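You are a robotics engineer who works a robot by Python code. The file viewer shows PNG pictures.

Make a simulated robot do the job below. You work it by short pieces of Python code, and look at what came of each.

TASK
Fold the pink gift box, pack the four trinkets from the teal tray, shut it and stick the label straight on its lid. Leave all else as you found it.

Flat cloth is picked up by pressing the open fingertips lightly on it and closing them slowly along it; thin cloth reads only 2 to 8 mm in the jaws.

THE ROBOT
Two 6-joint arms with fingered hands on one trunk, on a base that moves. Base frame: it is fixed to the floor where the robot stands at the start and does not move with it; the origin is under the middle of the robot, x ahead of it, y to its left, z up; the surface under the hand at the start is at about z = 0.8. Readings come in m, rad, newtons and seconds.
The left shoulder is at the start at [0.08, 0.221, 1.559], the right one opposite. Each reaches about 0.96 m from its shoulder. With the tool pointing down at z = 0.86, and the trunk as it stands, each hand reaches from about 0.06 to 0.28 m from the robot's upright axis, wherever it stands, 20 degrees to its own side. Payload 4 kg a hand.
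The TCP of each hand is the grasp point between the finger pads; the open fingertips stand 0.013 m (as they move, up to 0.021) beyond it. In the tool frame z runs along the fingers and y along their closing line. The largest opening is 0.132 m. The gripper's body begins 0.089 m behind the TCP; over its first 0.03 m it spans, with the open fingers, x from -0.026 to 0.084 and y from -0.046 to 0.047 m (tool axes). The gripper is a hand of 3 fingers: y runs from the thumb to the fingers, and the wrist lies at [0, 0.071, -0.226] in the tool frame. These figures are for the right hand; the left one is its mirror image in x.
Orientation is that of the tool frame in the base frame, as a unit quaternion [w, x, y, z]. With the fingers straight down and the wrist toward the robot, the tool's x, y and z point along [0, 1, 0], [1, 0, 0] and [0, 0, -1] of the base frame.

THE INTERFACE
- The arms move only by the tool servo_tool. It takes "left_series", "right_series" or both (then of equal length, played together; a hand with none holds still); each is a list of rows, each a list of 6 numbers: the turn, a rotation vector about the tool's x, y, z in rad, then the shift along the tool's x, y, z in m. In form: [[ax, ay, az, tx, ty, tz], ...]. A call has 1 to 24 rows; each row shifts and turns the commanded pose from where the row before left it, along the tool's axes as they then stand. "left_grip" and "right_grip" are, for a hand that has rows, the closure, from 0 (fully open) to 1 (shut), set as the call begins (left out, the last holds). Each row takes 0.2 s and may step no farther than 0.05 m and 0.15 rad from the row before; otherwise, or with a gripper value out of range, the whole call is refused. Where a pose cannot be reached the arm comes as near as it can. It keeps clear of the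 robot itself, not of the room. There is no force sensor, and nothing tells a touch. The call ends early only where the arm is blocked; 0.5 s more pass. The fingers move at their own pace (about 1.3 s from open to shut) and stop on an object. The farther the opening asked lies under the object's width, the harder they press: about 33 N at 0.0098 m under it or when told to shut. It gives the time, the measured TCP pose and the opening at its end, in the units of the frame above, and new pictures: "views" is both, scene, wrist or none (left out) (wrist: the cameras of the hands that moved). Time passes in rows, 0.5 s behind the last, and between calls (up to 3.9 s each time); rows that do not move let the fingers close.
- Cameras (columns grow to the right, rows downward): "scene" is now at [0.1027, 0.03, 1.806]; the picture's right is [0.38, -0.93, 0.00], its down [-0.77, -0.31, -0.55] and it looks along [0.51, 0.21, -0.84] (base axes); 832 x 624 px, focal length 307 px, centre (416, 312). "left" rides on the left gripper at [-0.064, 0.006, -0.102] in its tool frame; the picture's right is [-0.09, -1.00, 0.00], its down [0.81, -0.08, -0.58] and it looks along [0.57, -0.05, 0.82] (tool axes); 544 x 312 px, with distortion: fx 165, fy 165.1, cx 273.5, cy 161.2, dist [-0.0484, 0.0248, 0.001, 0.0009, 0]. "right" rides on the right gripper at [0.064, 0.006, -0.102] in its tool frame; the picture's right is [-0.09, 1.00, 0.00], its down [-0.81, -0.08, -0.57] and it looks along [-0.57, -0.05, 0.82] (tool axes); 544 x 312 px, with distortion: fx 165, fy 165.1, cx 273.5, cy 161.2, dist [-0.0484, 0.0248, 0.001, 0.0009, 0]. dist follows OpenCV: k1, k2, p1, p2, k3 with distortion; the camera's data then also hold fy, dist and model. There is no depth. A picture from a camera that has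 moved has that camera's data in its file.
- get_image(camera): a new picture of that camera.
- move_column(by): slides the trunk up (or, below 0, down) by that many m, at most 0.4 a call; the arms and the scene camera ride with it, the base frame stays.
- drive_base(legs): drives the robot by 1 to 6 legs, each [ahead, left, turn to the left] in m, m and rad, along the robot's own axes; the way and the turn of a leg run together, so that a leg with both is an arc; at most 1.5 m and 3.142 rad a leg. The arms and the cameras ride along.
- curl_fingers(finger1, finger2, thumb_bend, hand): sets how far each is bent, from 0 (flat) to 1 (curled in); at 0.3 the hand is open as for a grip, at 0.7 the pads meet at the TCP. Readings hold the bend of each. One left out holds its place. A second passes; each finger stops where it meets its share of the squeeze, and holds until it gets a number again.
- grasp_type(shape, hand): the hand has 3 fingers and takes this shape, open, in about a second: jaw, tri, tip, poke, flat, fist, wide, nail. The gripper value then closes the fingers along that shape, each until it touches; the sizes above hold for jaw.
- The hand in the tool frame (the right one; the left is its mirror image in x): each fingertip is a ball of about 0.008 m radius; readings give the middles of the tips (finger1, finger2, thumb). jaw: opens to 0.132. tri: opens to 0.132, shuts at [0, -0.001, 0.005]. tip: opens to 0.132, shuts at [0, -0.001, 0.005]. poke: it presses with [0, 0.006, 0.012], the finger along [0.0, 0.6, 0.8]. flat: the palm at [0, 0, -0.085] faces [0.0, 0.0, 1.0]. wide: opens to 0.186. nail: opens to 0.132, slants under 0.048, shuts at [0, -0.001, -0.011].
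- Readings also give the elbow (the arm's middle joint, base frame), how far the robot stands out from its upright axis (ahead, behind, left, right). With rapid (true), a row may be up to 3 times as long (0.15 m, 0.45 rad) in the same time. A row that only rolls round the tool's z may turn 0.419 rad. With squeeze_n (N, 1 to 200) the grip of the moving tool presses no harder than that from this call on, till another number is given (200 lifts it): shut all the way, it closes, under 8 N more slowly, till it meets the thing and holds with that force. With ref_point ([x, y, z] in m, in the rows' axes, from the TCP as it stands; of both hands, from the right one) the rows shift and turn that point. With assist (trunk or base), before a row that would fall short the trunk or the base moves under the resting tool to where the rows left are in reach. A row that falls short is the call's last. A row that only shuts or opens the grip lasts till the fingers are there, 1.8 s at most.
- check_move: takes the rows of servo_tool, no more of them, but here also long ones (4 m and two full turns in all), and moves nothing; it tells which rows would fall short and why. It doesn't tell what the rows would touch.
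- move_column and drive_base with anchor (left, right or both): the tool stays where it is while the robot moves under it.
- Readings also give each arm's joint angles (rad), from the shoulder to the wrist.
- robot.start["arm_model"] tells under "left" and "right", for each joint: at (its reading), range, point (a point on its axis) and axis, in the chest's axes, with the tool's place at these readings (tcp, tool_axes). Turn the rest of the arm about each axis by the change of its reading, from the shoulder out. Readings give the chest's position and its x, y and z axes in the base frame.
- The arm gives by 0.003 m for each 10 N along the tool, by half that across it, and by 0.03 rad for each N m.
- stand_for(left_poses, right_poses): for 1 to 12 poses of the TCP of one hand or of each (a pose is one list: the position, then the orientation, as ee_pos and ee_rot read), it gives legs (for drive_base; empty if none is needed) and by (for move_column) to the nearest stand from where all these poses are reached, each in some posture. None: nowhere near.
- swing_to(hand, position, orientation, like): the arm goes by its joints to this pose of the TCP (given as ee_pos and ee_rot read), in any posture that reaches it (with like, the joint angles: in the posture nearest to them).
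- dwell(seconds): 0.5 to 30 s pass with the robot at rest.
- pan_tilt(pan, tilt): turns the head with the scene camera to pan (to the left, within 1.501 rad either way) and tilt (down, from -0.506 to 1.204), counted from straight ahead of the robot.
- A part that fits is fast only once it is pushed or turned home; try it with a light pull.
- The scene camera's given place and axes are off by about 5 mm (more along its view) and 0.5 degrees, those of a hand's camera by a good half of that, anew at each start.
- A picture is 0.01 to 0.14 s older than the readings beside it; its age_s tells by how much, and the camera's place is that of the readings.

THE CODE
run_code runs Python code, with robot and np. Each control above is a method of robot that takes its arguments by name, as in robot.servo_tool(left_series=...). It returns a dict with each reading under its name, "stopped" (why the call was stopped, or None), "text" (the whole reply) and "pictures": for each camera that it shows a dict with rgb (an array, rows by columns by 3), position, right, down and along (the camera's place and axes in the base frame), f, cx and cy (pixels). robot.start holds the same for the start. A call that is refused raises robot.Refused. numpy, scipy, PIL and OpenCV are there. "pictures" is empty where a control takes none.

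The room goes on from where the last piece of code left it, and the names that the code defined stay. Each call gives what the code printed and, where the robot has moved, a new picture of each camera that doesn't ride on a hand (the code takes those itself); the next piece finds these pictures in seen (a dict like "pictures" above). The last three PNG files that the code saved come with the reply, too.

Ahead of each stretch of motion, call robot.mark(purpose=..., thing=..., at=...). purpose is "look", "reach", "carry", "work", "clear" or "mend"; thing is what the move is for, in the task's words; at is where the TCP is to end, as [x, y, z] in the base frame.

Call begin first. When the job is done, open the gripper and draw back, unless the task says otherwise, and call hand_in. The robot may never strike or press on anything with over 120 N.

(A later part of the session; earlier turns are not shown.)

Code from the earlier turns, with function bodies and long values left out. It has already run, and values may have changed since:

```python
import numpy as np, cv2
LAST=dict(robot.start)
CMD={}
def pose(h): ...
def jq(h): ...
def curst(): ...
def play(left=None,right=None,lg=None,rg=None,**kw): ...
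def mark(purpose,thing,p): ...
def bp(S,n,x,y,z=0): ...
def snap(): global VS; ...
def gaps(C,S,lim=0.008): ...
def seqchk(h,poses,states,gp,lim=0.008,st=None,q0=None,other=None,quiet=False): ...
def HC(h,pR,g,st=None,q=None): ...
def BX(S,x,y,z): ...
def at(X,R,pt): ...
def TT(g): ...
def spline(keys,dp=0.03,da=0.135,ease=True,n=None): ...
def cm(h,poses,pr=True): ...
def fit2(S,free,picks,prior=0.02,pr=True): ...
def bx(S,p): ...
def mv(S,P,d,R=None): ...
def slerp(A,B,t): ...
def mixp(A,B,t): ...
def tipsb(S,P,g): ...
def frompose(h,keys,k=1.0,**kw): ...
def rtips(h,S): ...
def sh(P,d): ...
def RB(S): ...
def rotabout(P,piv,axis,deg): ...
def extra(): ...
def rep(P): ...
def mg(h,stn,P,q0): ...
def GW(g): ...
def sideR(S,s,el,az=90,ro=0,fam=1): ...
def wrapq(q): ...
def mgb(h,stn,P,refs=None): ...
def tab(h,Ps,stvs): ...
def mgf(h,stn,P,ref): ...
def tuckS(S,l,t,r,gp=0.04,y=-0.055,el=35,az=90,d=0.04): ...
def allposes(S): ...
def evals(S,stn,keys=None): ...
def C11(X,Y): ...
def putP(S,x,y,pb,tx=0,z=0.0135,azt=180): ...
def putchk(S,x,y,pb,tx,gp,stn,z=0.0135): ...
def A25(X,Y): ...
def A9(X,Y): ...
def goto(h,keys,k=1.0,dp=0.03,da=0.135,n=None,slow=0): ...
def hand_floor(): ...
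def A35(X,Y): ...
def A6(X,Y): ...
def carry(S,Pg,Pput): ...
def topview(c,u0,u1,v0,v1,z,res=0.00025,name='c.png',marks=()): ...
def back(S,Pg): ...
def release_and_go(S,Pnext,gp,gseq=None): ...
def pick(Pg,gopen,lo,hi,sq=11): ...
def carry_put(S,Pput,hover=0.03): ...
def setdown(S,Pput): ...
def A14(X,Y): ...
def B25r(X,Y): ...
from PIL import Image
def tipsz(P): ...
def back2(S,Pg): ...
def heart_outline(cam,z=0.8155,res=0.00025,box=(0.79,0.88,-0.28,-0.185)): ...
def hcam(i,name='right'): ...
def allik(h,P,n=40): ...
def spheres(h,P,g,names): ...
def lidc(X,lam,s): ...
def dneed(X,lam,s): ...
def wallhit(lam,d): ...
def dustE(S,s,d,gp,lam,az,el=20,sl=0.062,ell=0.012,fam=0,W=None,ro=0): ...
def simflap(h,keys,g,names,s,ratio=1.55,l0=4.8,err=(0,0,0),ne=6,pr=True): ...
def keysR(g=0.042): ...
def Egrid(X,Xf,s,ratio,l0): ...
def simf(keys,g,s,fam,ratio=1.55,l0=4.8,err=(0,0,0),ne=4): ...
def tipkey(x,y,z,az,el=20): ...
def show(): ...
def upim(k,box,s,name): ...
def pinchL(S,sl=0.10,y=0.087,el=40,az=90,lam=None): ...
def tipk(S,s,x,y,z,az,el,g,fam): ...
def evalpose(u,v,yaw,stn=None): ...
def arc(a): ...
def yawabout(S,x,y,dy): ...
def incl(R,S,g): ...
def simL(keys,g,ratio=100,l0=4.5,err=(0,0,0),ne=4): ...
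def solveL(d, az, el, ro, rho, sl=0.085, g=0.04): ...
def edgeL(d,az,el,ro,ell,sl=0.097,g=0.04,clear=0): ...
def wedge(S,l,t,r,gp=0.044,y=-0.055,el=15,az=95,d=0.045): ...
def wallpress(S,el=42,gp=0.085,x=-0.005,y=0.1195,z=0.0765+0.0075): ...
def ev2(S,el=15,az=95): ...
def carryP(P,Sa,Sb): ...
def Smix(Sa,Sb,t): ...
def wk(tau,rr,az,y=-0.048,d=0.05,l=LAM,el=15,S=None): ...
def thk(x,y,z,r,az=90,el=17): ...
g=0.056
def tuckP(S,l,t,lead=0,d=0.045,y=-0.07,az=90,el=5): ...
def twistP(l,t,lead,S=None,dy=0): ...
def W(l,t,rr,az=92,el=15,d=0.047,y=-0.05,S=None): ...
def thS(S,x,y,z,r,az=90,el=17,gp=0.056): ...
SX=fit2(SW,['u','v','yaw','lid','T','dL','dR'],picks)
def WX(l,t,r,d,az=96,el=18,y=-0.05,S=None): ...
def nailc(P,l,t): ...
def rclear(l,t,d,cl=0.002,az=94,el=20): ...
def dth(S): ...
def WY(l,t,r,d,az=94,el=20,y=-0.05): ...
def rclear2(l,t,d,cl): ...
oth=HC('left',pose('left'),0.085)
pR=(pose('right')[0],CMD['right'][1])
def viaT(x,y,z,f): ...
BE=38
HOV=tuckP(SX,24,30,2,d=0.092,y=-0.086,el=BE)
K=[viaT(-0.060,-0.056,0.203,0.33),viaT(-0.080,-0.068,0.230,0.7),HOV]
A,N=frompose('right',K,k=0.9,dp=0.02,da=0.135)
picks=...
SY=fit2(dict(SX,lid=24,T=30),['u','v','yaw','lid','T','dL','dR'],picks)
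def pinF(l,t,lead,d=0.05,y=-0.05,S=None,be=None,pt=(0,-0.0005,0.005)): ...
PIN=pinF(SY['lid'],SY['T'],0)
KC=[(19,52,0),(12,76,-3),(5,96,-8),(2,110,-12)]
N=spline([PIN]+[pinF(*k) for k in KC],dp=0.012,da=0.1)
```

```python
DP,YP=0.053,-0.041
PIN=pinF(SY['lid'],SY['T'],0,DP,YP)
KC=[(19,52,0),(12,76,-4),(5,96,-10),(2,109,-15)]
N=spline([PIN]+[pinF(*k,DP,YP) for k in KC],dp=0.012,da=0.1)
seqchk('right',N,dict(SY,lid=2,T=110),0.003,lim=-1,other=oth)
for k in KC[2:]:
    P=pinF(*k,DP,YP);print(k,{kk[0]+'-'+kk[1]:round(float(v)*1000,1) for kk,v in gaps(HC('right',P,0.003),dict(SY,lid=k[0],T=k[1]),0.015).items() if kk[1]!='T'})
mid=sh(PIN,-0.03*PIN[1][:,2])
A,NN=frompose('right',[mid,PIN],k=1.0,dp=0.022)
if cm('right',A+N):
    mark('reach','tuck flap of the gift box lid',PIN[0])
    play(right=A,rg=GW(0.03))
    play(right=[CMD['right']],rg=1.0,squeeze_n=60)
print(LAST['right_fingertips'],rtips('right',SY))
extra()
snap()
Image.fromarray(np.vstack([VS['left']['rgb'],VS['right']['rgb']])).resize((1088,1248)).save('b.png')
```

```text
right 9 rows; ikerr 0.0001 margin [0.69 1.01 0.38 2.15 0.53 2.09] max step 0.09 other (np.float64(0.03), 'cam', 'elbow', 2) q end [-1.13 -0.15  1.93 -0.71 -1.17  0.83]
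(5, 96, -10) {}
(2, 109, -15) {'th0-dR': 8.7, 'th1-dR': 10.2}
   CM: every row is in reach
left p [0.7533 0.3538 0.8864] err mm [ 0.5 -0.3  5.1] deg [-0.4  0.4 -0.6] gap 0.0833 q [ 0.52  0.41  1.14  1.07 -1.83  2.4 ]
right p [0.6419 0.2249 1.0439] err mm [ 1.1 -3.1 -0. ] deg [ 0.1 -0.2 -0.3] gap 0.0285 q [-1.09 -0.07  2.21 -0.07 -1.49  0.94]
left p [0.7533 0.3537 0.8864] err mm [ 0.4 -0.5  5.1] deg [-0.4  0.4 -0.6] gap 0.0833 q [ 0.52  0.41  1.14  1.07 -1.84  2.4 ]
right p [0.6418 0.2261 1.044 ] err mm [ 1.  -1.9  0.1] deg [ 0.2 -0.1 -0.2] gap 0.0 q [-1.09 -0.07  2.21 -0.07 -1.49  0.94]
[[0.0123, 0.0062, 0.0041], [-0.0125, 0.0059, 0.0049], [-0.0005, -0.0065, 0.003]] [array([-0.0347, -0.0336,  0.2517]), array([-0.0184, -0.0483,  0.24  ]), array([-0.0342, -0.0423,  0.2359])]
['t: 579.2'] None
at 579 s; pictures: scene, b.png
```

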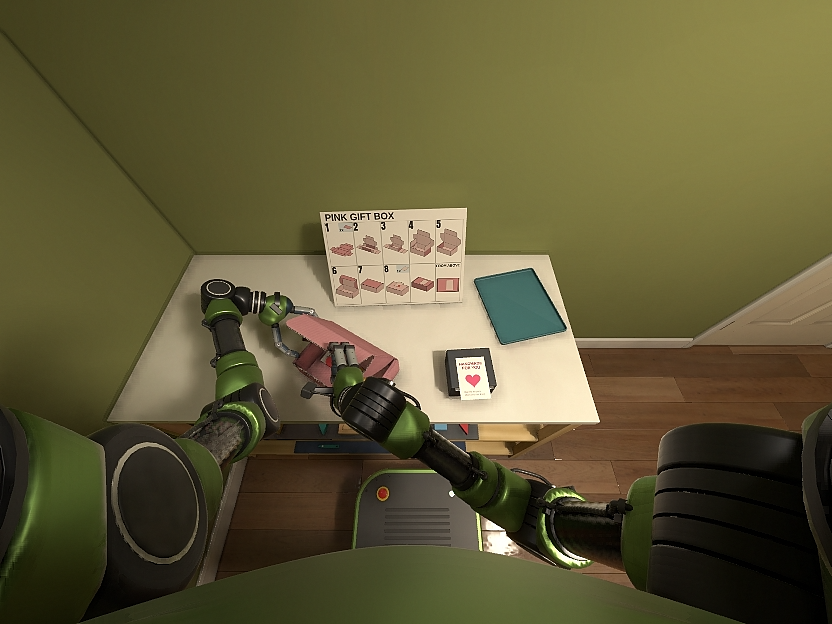

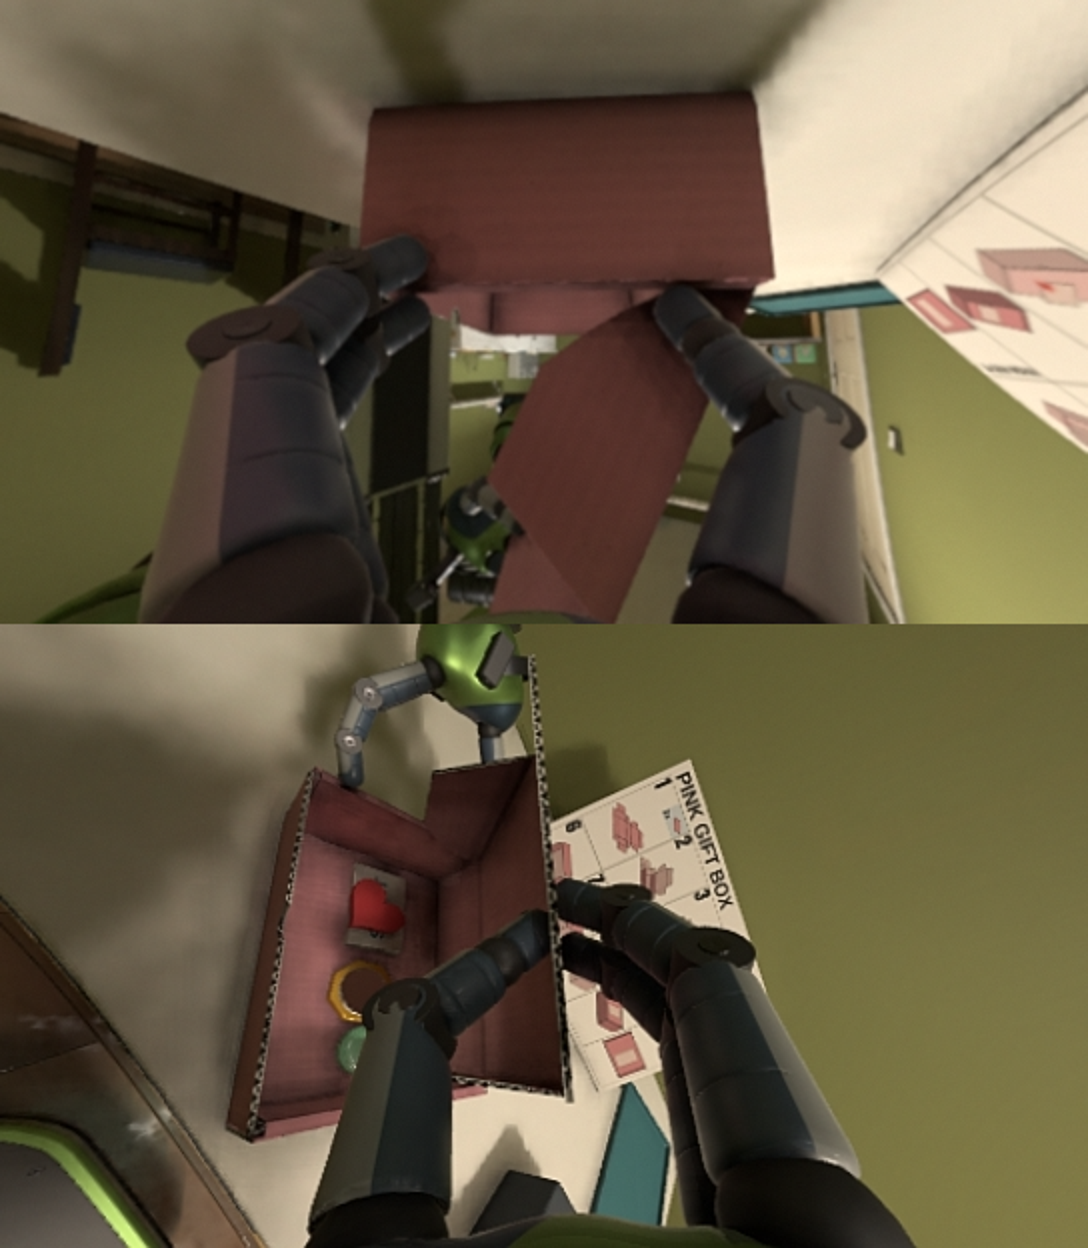

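```python
A,N=frompose('right',[pinF(*k,DP,YP) for k in KC],k=1.0,dp=0.012,da=0.1)
if cm('right',A):
    mark('work','tuck flap of the gift box lid',N[-1][0])
    play(right=A)
print(LAST['right_fingertips'],rtips('right',SY),rtips('left',SY))
extra()
snap()
Image.fromarray(np.vstack([VS['left']['rgb'],VS['right']['rgb']])).resize((1088,1248)).save('b.png')
upim('scene',(260,290,440,440),6,'a.png')
```

```text
CM: every row is in reach
left p [0.7531 0.3541 0.8855] err mm [ 0.2 -0.1  4.2] deg [0.1 0.6 0. ] gap 0.0835 q [ 0.52  0.41  1.14  1.06 -1.83  2.4 ]
right p [0.6857 0.2003 1.0124] err mm [0.1 1.5 3.9] deg [-0.1 -0.6  0.4] gap 0.0001 q [-1.14 -0.16  1.95 -0.73 -1.17  0.83]
[[0.0123, 0.0062, 0.0041], [-0.0116, 0.0083, 0.0055], [-0.0005, -0.0065, 0.003]] [array([ 0.0107, -0.0319,  0.2164]), array([ 0.0301, -0.0454,  0.2205]), array([ 0.0214, -0.0405,  0.2047])] [array([-0.0547,  0.1304,  0.0678]), array([-0.0585,  0.116 ,  0.0855]), array([0.0434, 0.1158, 0.0848])]
['t: 581.7'] None
at 582 s; pictures: scene, b.png, a.png
```

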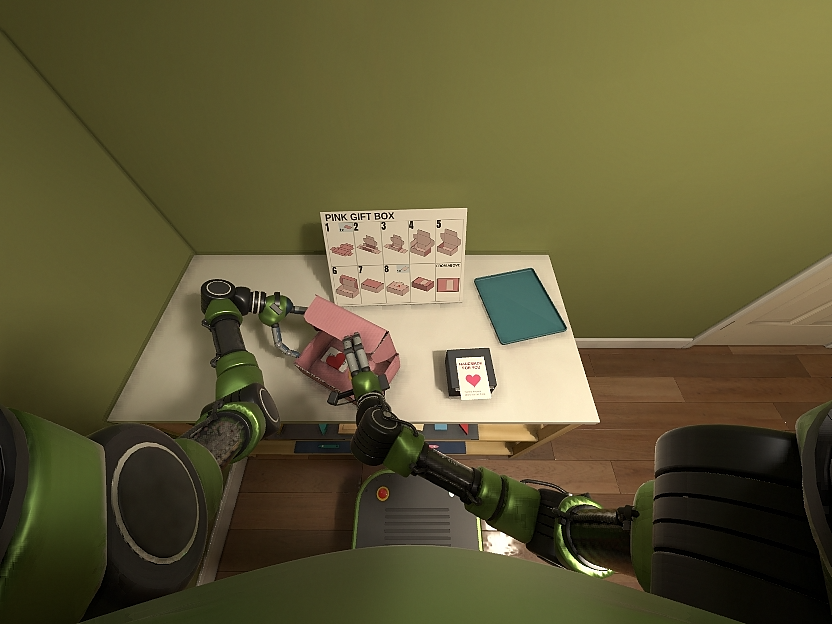

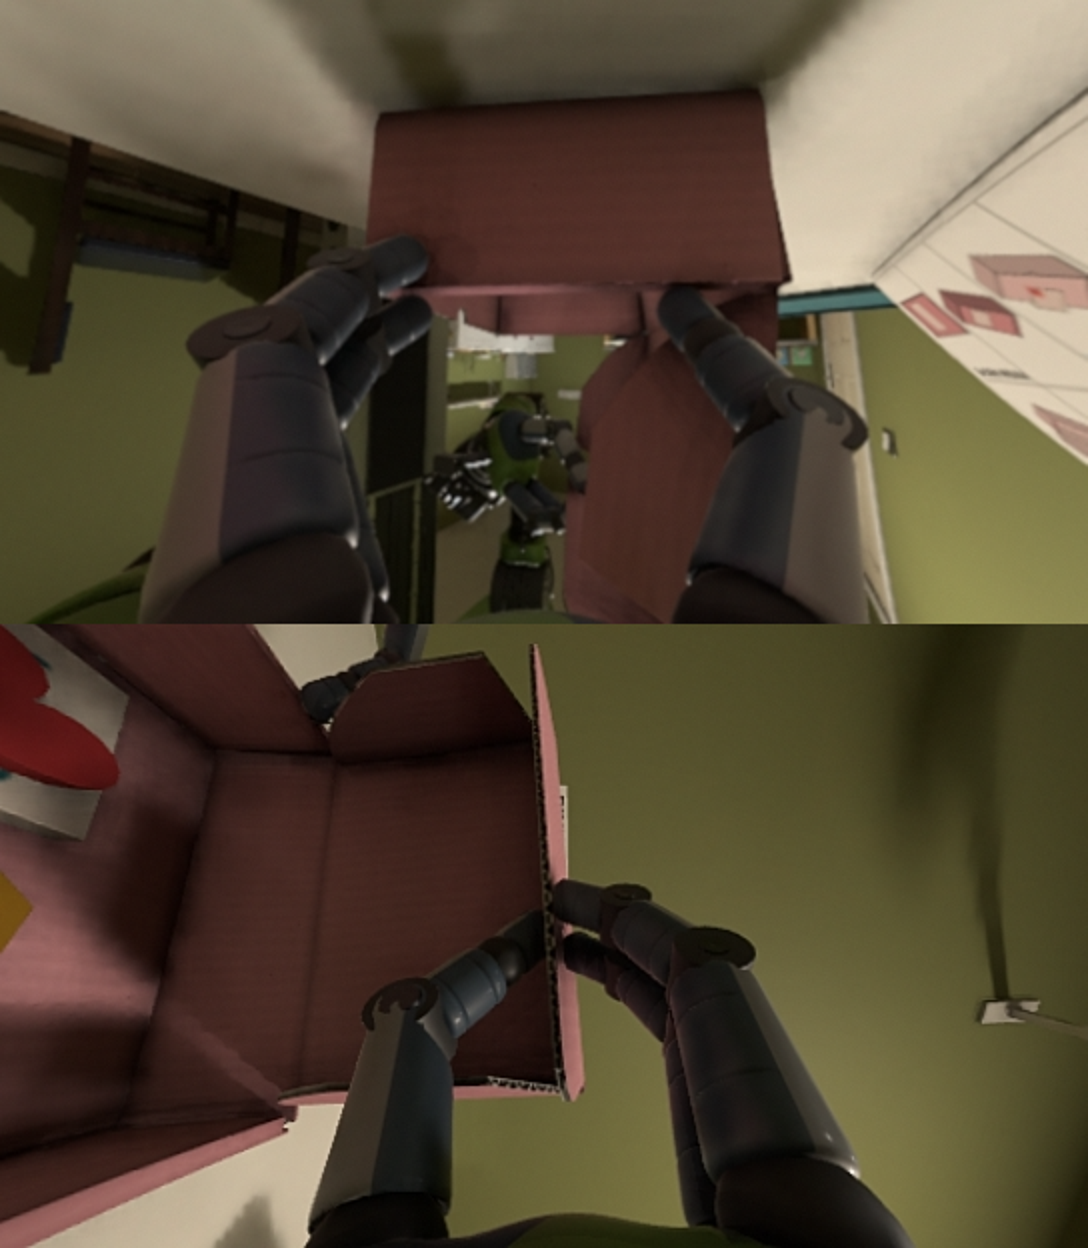

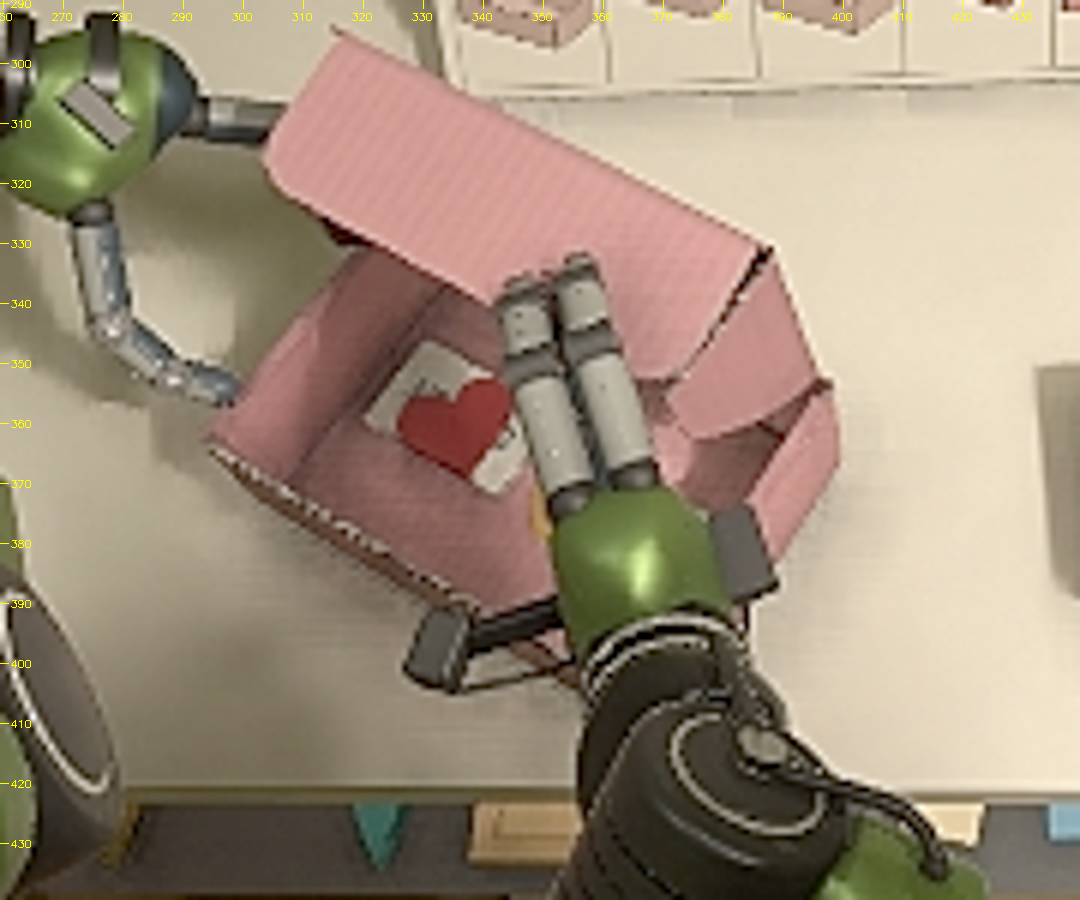

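```python
upim('right',(40,0,310,290),4,'b.png')
upim('left',(150,30,420,190),4,'a.png')
```

```text
at 582 s; pictures: b.png, a.png
```

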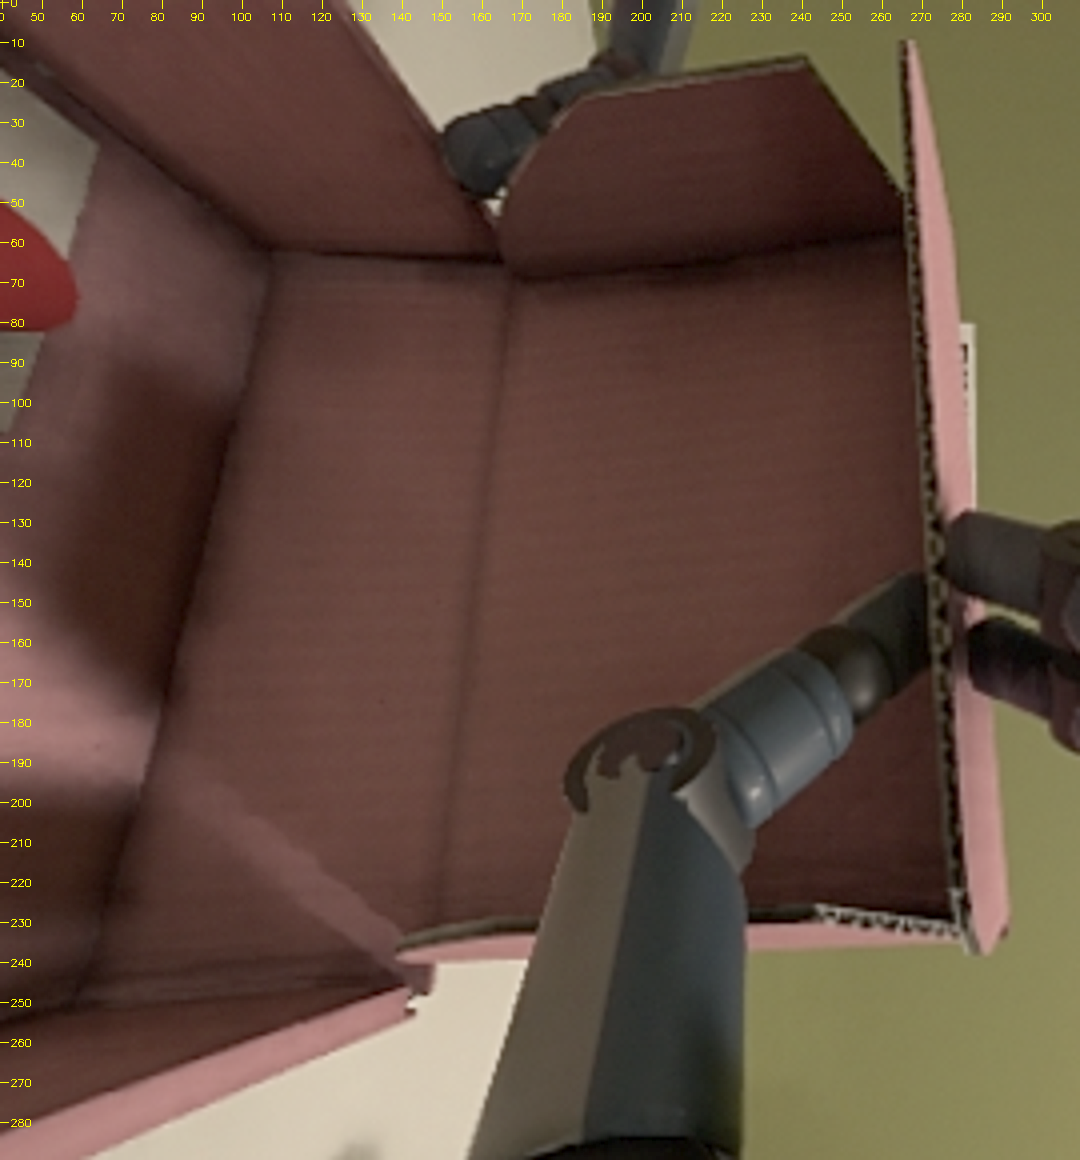

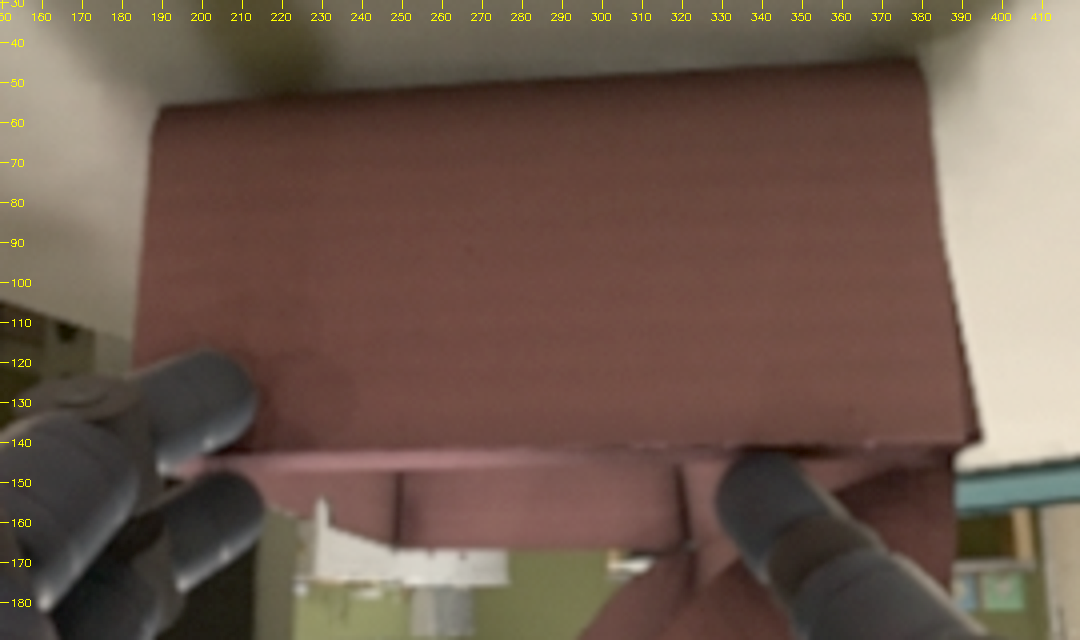

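```python
picks=[('right','lid',(0.3027,-0.1073),291,233),('right','lid',(0.1522,0.1073),168,69),('right','B',(0.1522,-0.1151),147,246),('right','B',(0.0772,0.1105),107,62),
('right','T',('e',(0.3724,0.08),(0.3724,-0.08)),269,90),('right','T',('e',(0.3724,0.08),(0.3724,-0.08)),277,200),('right','dL',(0.2717,0.1736),241,14),('right','dL',(0.2182,0.1736),186,23),
('scene','lid',(0.3027,0.1073),314.8,294),('scene','lid',(0.3027,-0.1073),388.5,331),('scene','T',('e',(0.3724,0.08),(0.3724,-0.08)),325,332),('scene','F',(-0.1527,0.1151),293.5,362.7),
('left','base',(-0.0772,0.12,-0.001),189,56),('left','base',(0.0772,0.12,-0.001),380,44),('left','base',(0.0752,0.12,0.076),391,139.5)]
SZ=fit2(dict(SY,lid=3,T=104),['u','v','yaw','B','lid','T','dL'],picks)
print(dth(SZ))
```

```text
{'u': 0.7001, 'v': 0.2434, 'yaw': -29.608, 'B': 86.949, 'lid': 9.3183, 'T': 97.0728, 'dL': 105.0614} res [ 0.4 -2.5 -0.3  0.  -0.4 -0.   1.   3.9  0.3 -0.2 -0.7  0.8 -1.2 -0.6  0.7  0.1 -0.2 -0.4  0.6  0.8  0.5  0.7 -1.3  1.  -2.  -3.9 -0. ]
(0.0562, -0.007)
at 582 s; pictures: none, as the robot has not moved
```

```python
print(rtips('left',SZ))
pR=pose('right');pt1=np.array([0,0.0003,0.004])
Xp=pR[0]+pR[1]@pt1
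def tframe(S,l,t):
    S_=dict(S,lid=l,T=t);a=bp(S_,'T',0.3027,0);b=bp(S_,'T',0.3724,0);e=(b-a)/np.linalg.norm(b-a);yv=RB(S)[:,1]
    return a,np.stack([e,yv,np.cross(yv,e)],1)
a,Fm=tframe(SZ,SZ['lid'],SZ['T']);loc=Fm.T@(Xp-a);print(np.round(loc,4))
Rloc=Fm.T@CMD['right'][1]
def pinG(l,t,dl,S=None):
    S=S or SZ;a,Fm=tframe(S,l,t);X=a+Fm@loc
    return rotabout(at(X,Fm@Rloc,pt1),X,RB(S)[:,1],-dl)
print(np.round(pinG(SZ['lid'],SZ['T'],0)[0]-pR[0],4), np.degrees(np.arccos(np.clip(Rloc[2,1],-1,1))),np.round(Rloc,2))
Pk=pinG(13,109,-3)
Pr=pinG(18,62,8,dict(SZ,B=89))
for P,l,t in((Pk,13,109),(Pr,18,62)):
    print(np.round(bx(SZ,P[0]),3),mg('right',curst(),P,jq('right')),{kk[0]+'-'+kk[1]:round(float(v)*1000,1) for kk,v in gaps(HC('right',P,0.003),dict(SZ,lid=l,T=t),0.015).items() if kk[1]!='T'})
N=spline([pR,Pk],dp=0.008)+spline([Pk,pinG(15,85,2),Pr],dp=0.014)
seqchk('right',N,SZ,0.003,lim=-1,other=HC('left',pose('left'),0.085));cm('right',N)
```

```text
[array([-0.0555,  0.1319,  0.0678]), array([-0.06  ,  0.1177,  0.0855]), array([0.0417, 0.1124, 0.0848])]
[ 0.055  -0.0416 -0.0003]
[-0.  0.  0.] 7.852430178767085 [[ 0.75 -0.14 -0.65]
 [ 0.66  0.    0.76]
 [ 0.1   0.99 -0.09]]
[ 0.005 -0.045  0.195] (0.6896992234431143, array([-1.1778, -0.1457,  1.797 , -0.978 , -1.1018,  0.9269])) {'th0-dR': 9.8, 'th1-dR': 11.3}
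[-0.022 -0.045  0.229] (0.481539429819267, array([-1.1647, -0.1072,  2.0841, -0.4522, -1.3693,  0.8338])) {}
right 8 rows; ikerr 0.0000 margin [0.69 1.   0.48 1.88 0.64 2.08] max step 0.14 other (np.float64(0.035), 'cam', 'elbow', 7) q end [-1.16 -0.11  2.08 -0.45 -1.37  0.83]
   CM: every row is in reach
at 582 s; pictures: scene
```

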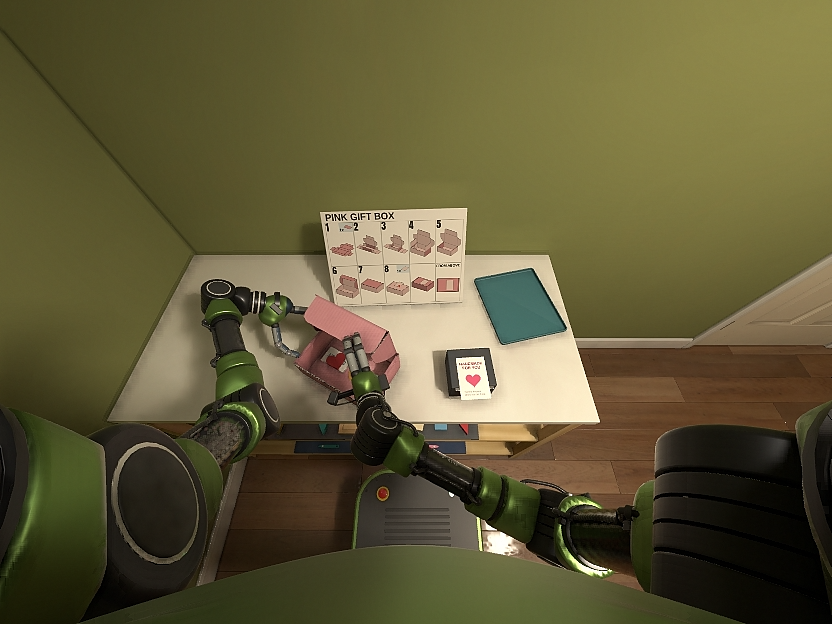

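```python
A,N=frompose('right',[Pk],k=1.0,dp=0.008)
e=A[-1][0]-N[-1][0];e2=np.array([-0.0007,0.0015,-0.0005])
Bn=spline([Pk,pinG(15,85,2),Pr],dp=0.014)
B=[sh(P,e+(e2-e)*(i+1)/len(Bn)) for i,P in enumerate(Bn)]
if cm('right',A+[A[-1]]+B):
    mark('work','tuck flap of the gift box lid',Pr[0])
    play(right=A+[A[-1]]+B)
print(LAST['right_fingertips'],rtips('right',SZ),rtips('left',SZ))
extra()
snap()
Image.fromarray(VS['right']['rgb']).resize((1632,936),Image.BICUBIC).save('b.png')
upim('left',(150,30,420,312),3,'c.png')
upim('scene',(260,290,440,440),6,'a.png')
```

```text
CM: every row is in reach
left p [0.7535 0.354  0.8855] err mm [ 0.7 -0.2  4.2] deg [ 0.   0.6 -0.1] gap 0.0837 q [ 0.53  0.41  1.14  1.06 -1.83  2.4 ]
right p [0.6587 0.215  1.0283] err mm [ 0.6 -2.1 -2. ] deg [ 0.2 -0.2  0.1] gap 0.0001 q [-1.18 -0.12  2.09 -0.46 -1.36  0.84]
[[0.0123, 0.0062, 0.0041], [-0.012, 0.0065, 0.0033], [-0.0005, -0.0065, 0.003]] [array([-0.0273, -0.034 ,  0.2341]), array([-0.0097, -0.0505,  0.2311]), array([-0.0209, -0.0432,  0.22  ])] [array([-0.055 ,  0.1321,  0.0678]), array([-0.0596,  0.118 ,  0.0855]), array([0.0421, 0.1124, 0.0848])]
['t: 584.2'] None
at 584 s; pictures: scene, b.png, c.png, a.png
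```

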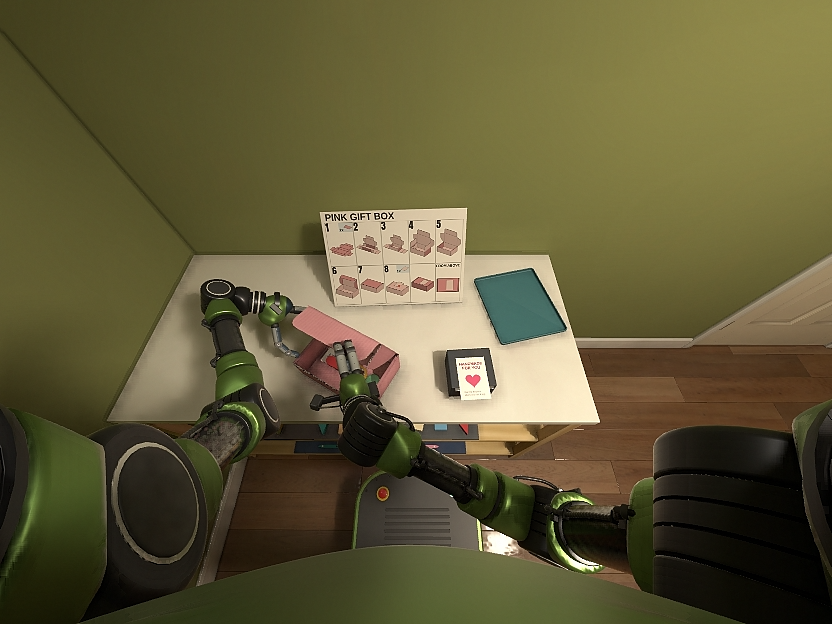

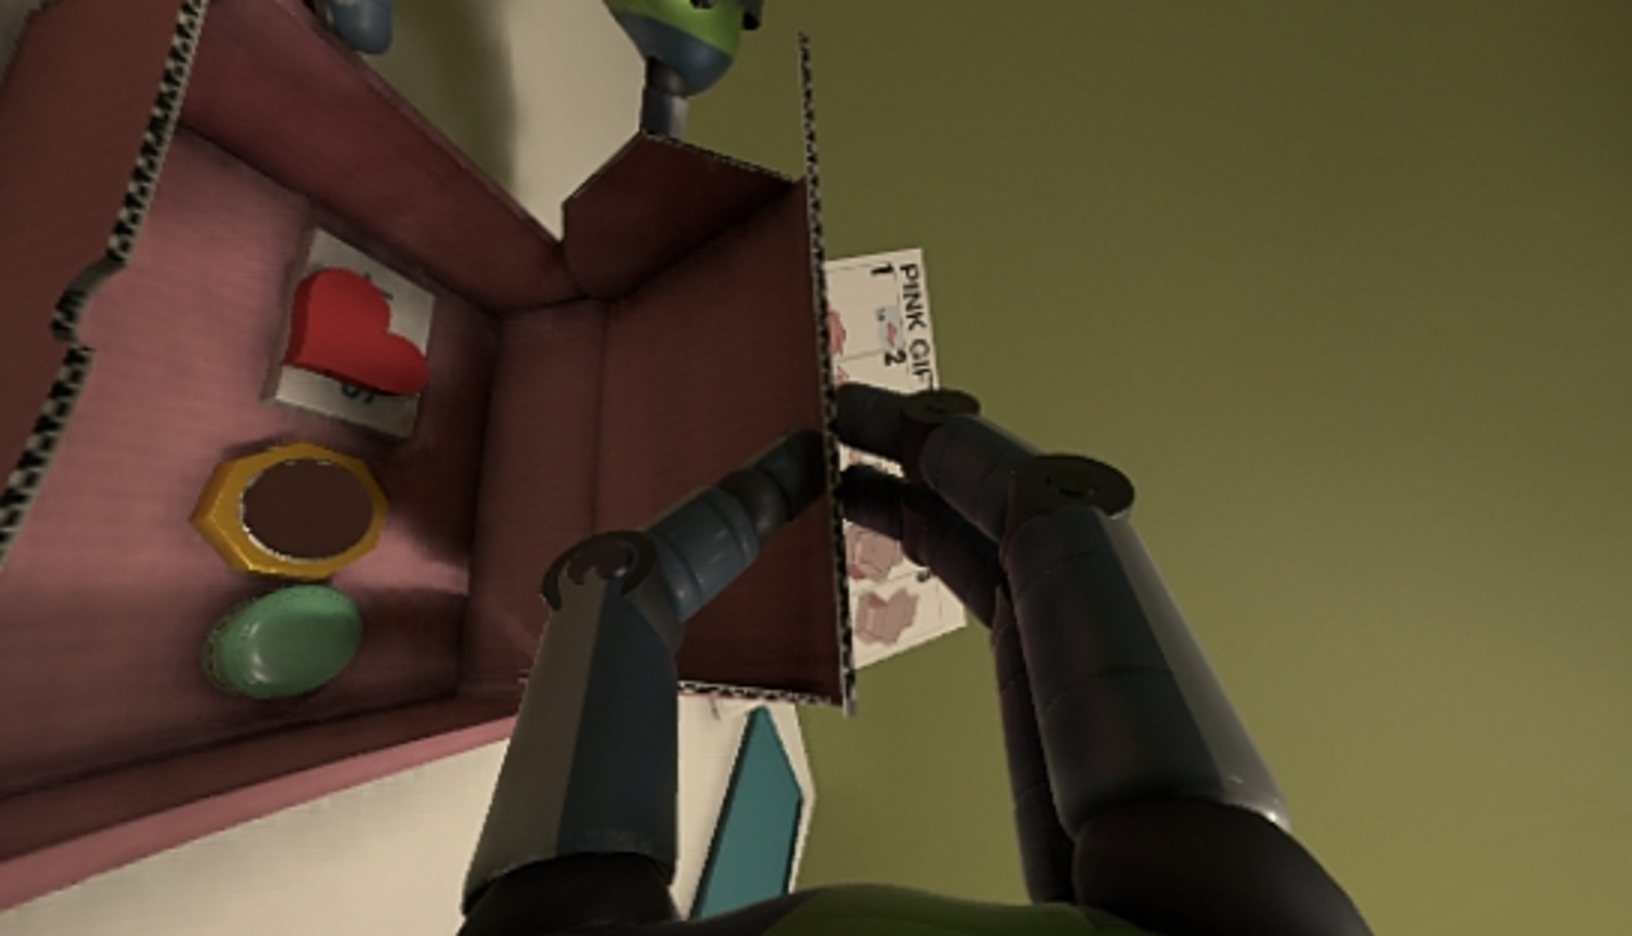

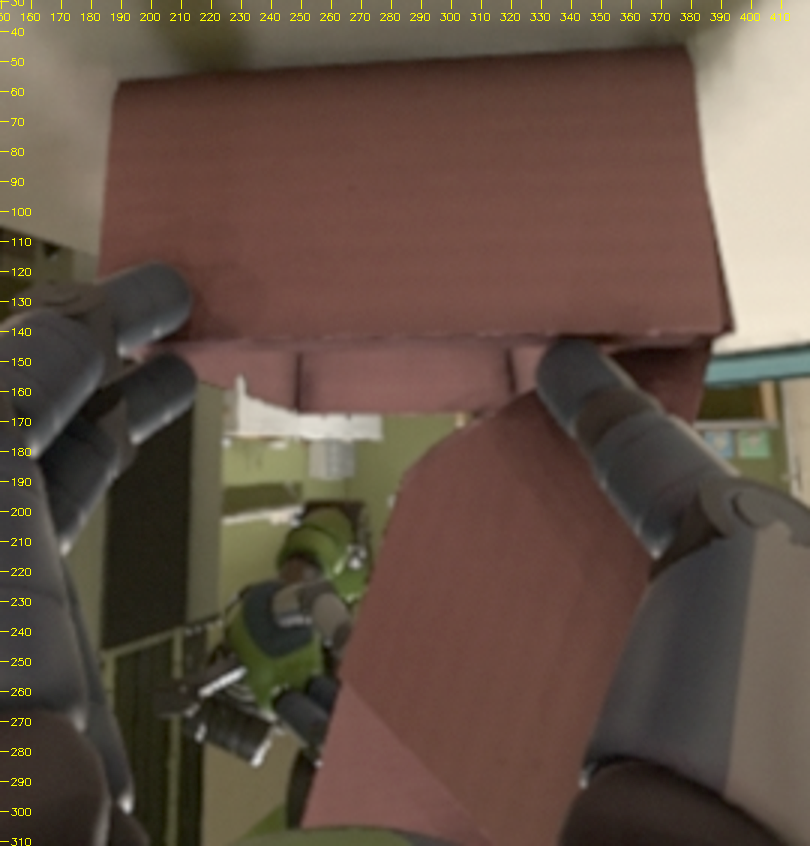

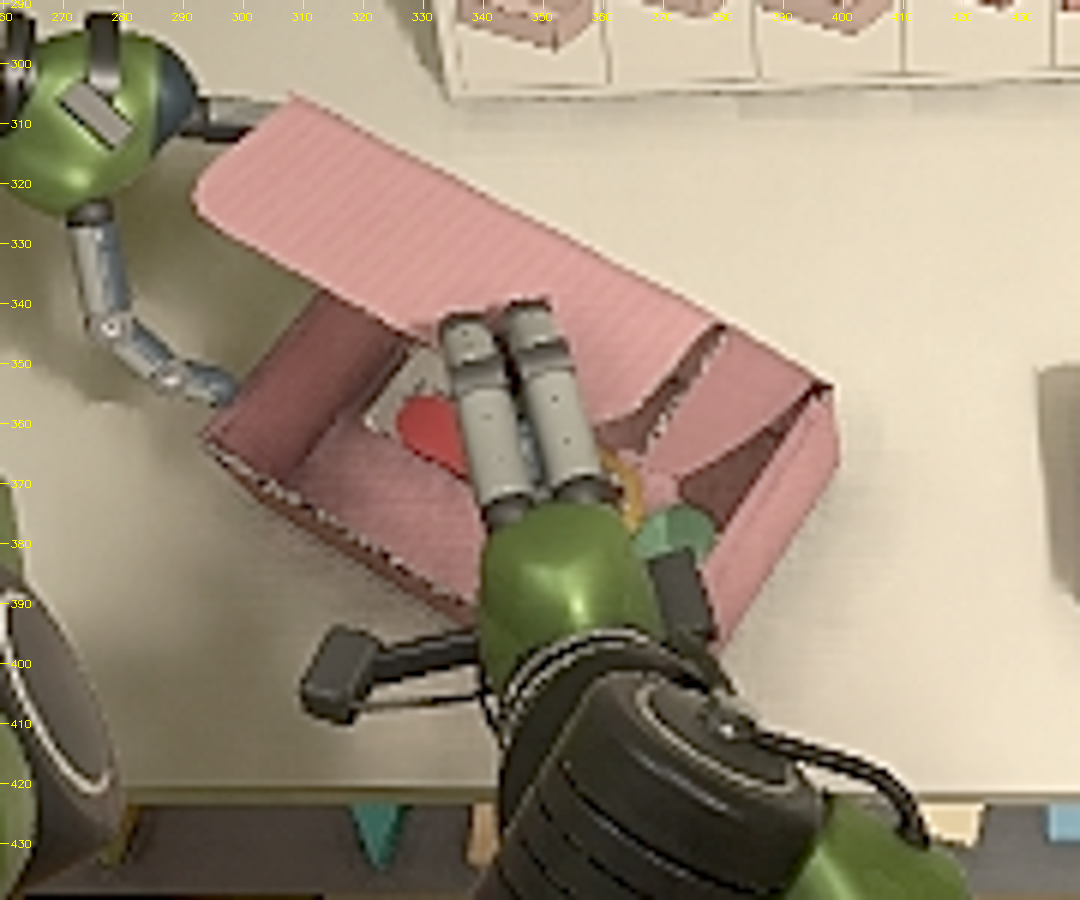

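```python
picks=[('right','lid',(0.1522,0.1073),203,101),('right','B',(0.0772,0.1105),166.5,105),('right','B',(0.0772,-0.1105),152.5,231),('right','lid',(0.3027,-0.1073),282,234),
('right','T',('e',(0.3724,0.08),(0.3724,-0.08)),272,70),('right','T',('e',(0.3724,0.08),(0.3724,-0.08)),281,200),('right','dL',(0.2717,0.1736),214.5,44),('right','dL',(0.2182,0.1736),188,68),
('right','F',('e',(-0.1527,0.1151),(-0.1527,-0.1151)),53,42),('right','F',('e',(-0.1527,0.1151),(-0.1527,-0.1151)),12,153),
('scene','lid',(0.3027,0.1073),307.8,304.7),('scene','lid',(0.3027,-0.1073),380.5,343.3),('scene','T',('e',(0.3724,0.08),(0.3724,-0.08)),315,338.3),('scene','F',(-0.1527,0.1151),293.3,362.7),('scene','B',(0.1522,-0.1151),398,353.5),
('left','dL',(0.2717,0.1736),262.5,254),
('left','base',(-0.0772,0.12,-0.001),188.5,56),('left','base',(0.0772,0.12,-0.001),379.5,44),('left','base',(0.0752,0.12,0.076),390.5,139.5)]
SZ=fit2(dict(SZ,lid=18,T=60),['u','v','yaw','B','F','lid','T','dL'],picks)
print(dth(SZ),rtips('left',SZ))
def WZ(l,t,r,d,az=96,el=24,y=-0.035,off=0.0088,S=None):
    S=S or SZ;a,Fm=tframe(S,l,t);X=a+Fm@np.array([d,y,off])
    return rotabout(at(X,sideR(S,-1,el,az,0,0),TT(g)),X,RB(S)[:,1],-r)
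HOV=thS(SZ,-0.022,-0.035,0.272,-2,96,24)
pR=(pose('right')[0],CMD['right'][1])
def viaT(x,y,z,f): return at(BX(SZ,x,y,z),slerp(pR[1],HOV[1],f),TT(g))
print(tipsb(SZ,pR,g))
K=[viaT(-0.056,-0.062,0.205,0.12),viaT(-0.072,-0.06,0.238,0.42),viaT(-0.054,-0.047,0.270,0.75),HOV]
A,N=frompose('right',K,k=1.0,dp=0.024,da=0.14)
for l,t in[(18,55),(24,60),(14,48)]:
    seqchk('right',N,dict(SZ,lid=l,T=t),g,lim=0.008,other=HC('left',pose('left'),0.085))
cm('right',A)
```

```text
{'u': 0.7004, 'v': 0.2434, 'yaw': -29.8158, 'B': 87.1765, 'F': 87.5492, 'lid': 21.2371, 'T': 58.4724, 'dL': 104.1819} res [-1.4 -0.1  0.5  2.  -0.2  0.8  0.5 -0.9 -0.1  0.  -0.6 -0.3 -1.5 -0.1  0.2 -0.1  0.2 -0.   0.5 -0.5  0.6  0.6  0.6 -0.2  0.4  1.2 -0.4  1.3 -1.4  1.7 -2.  -3.1 -0.1]
(0.0534, -0.0101) [array([-0.0557,  0.1317,  0.0678]), array([-0.0602,  0.1176,  0.0855]), array([0.0415, 0.1124, 0.0848])]
[array([-0.021 , -0.0336,  0.2632]), array([-0.0031, -0.0493,  0.2599]), array([-0.0264, -0.0426,  0.19  ])]
right 12 rows; ikerr 0.0000 margin [0.67 1.   0.21 1.73 0.55 2.05] max step 0.17 other (np.float64(0.035), 'cam', 'elbow', 0) q end [-0.49 -0.04  2.13  1.14 -1.43  0.91]
right 12 rows; ikerr 0.0000 margin [0.67 1.   0.21 1.73 0.55 2.05] max step 0.17 other (np.float64(0.035), 'cam', 'elbow', 0) q end [-0.49 -0.04  2.13  1.14 -1.43  0.91]
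right 12 rows; ikerr 0.0000 margin [0.67 1.   0.21 1.73 0.55 2.05] max step 0.17 other (np.float64(0.035), 'cam', 'elbow', 0) q end [-0.49 -0.04  2.13  1.14 -1.43  0.91]
    ('f22', 'T') rows 0-0 min -2.7 mm at 0
   CM: every row is in reach
at 584 s; pictures: scene
```

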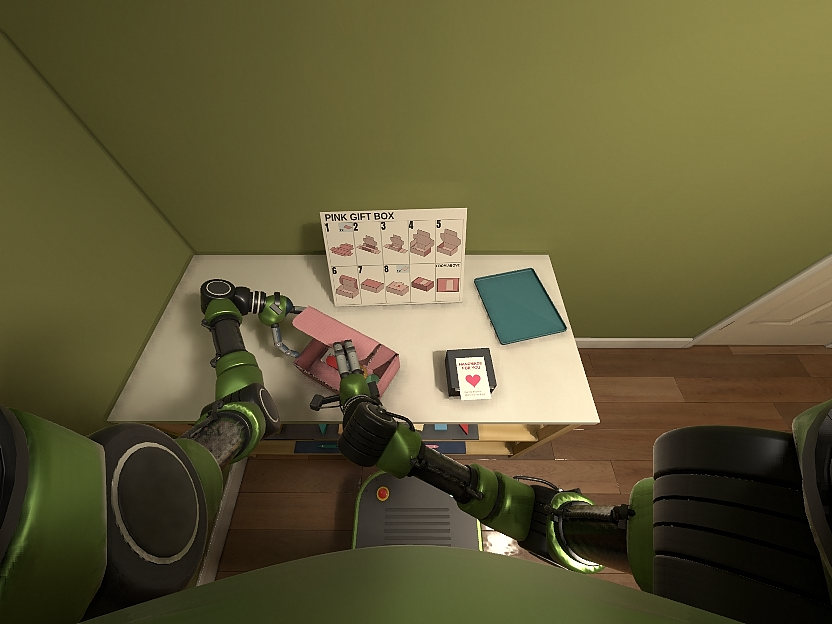

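```python
CL=CMD['left']
PWc=wallpress(SZ,x=-0.010,y=0.1166,z=0.086)
up=(CL[0]+np.array([0,0,0.0095]),CL[1]);hov=mv(SZ,PWc,[0,0,0.003])
PL=[CL]*(len(A)-6)+[(CL[0]+np.array([0,0,0.006]),CL[1]),up,mixp(up,hov,0.7),hov,mv(SZ,PWc,[0,0,-0.003]),mv(SZ,PWc,[0,0,-0.0072])]
if cm('left',PL):
    mark('reach','tuck flap of the gift box lid',N[-1][0])
    play(left=PL,right=A,rg=GW(0.056))
print(LAST['right_fingertips'],rtips('right',SZ),rtips('left',SZ))
extra()
snap()
Image.fromarray(VS['right']['rgb']).resize((1632,936),Image.BICUBIC).save('b.png')
upim('left',(150,30,420,312),3,'c.png')
upim('scene',(260,290,440,440),6,'a.png')
```

```text
CM: every row is in reach
left p [0.7553 0.3553 0.8872] err mm [ 1.7 -0.6  6.9] deg [-0.6  0.3 -0.2] gap 0.0846 q [ 0.54  0.39  1.16  1.08 -1.81  2.42]
right p [0.6912 0.2009 1.0782] err mm [ 0.  -0.6  0.8] deg [-0.   0.2  0.1] gap 0.0555 q [-0.49 -0.04  2.14  1.13 -1.43  0.92]
[[0.0117, 0.0366, 0.005], [-0.0126, 0.0363, 0.0052], [-0.0005, -0.0373, 0.0038]] [array([ 0.0509, -0.036 ,  0.2839]), array([ 0.0487, -0.0456,  0.2617]), array([-0.0236, -0.0344,  0.2761])] [array([-0.0566,  0.1324,  0.0688]), array([-0.06  ,  0.1163,  0.0869]), array([0.0436, 0.1163, 0.0864])]
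['t: 588.0'] None
at 588 s; pictures: scene, b.png, c.png, a.png
```

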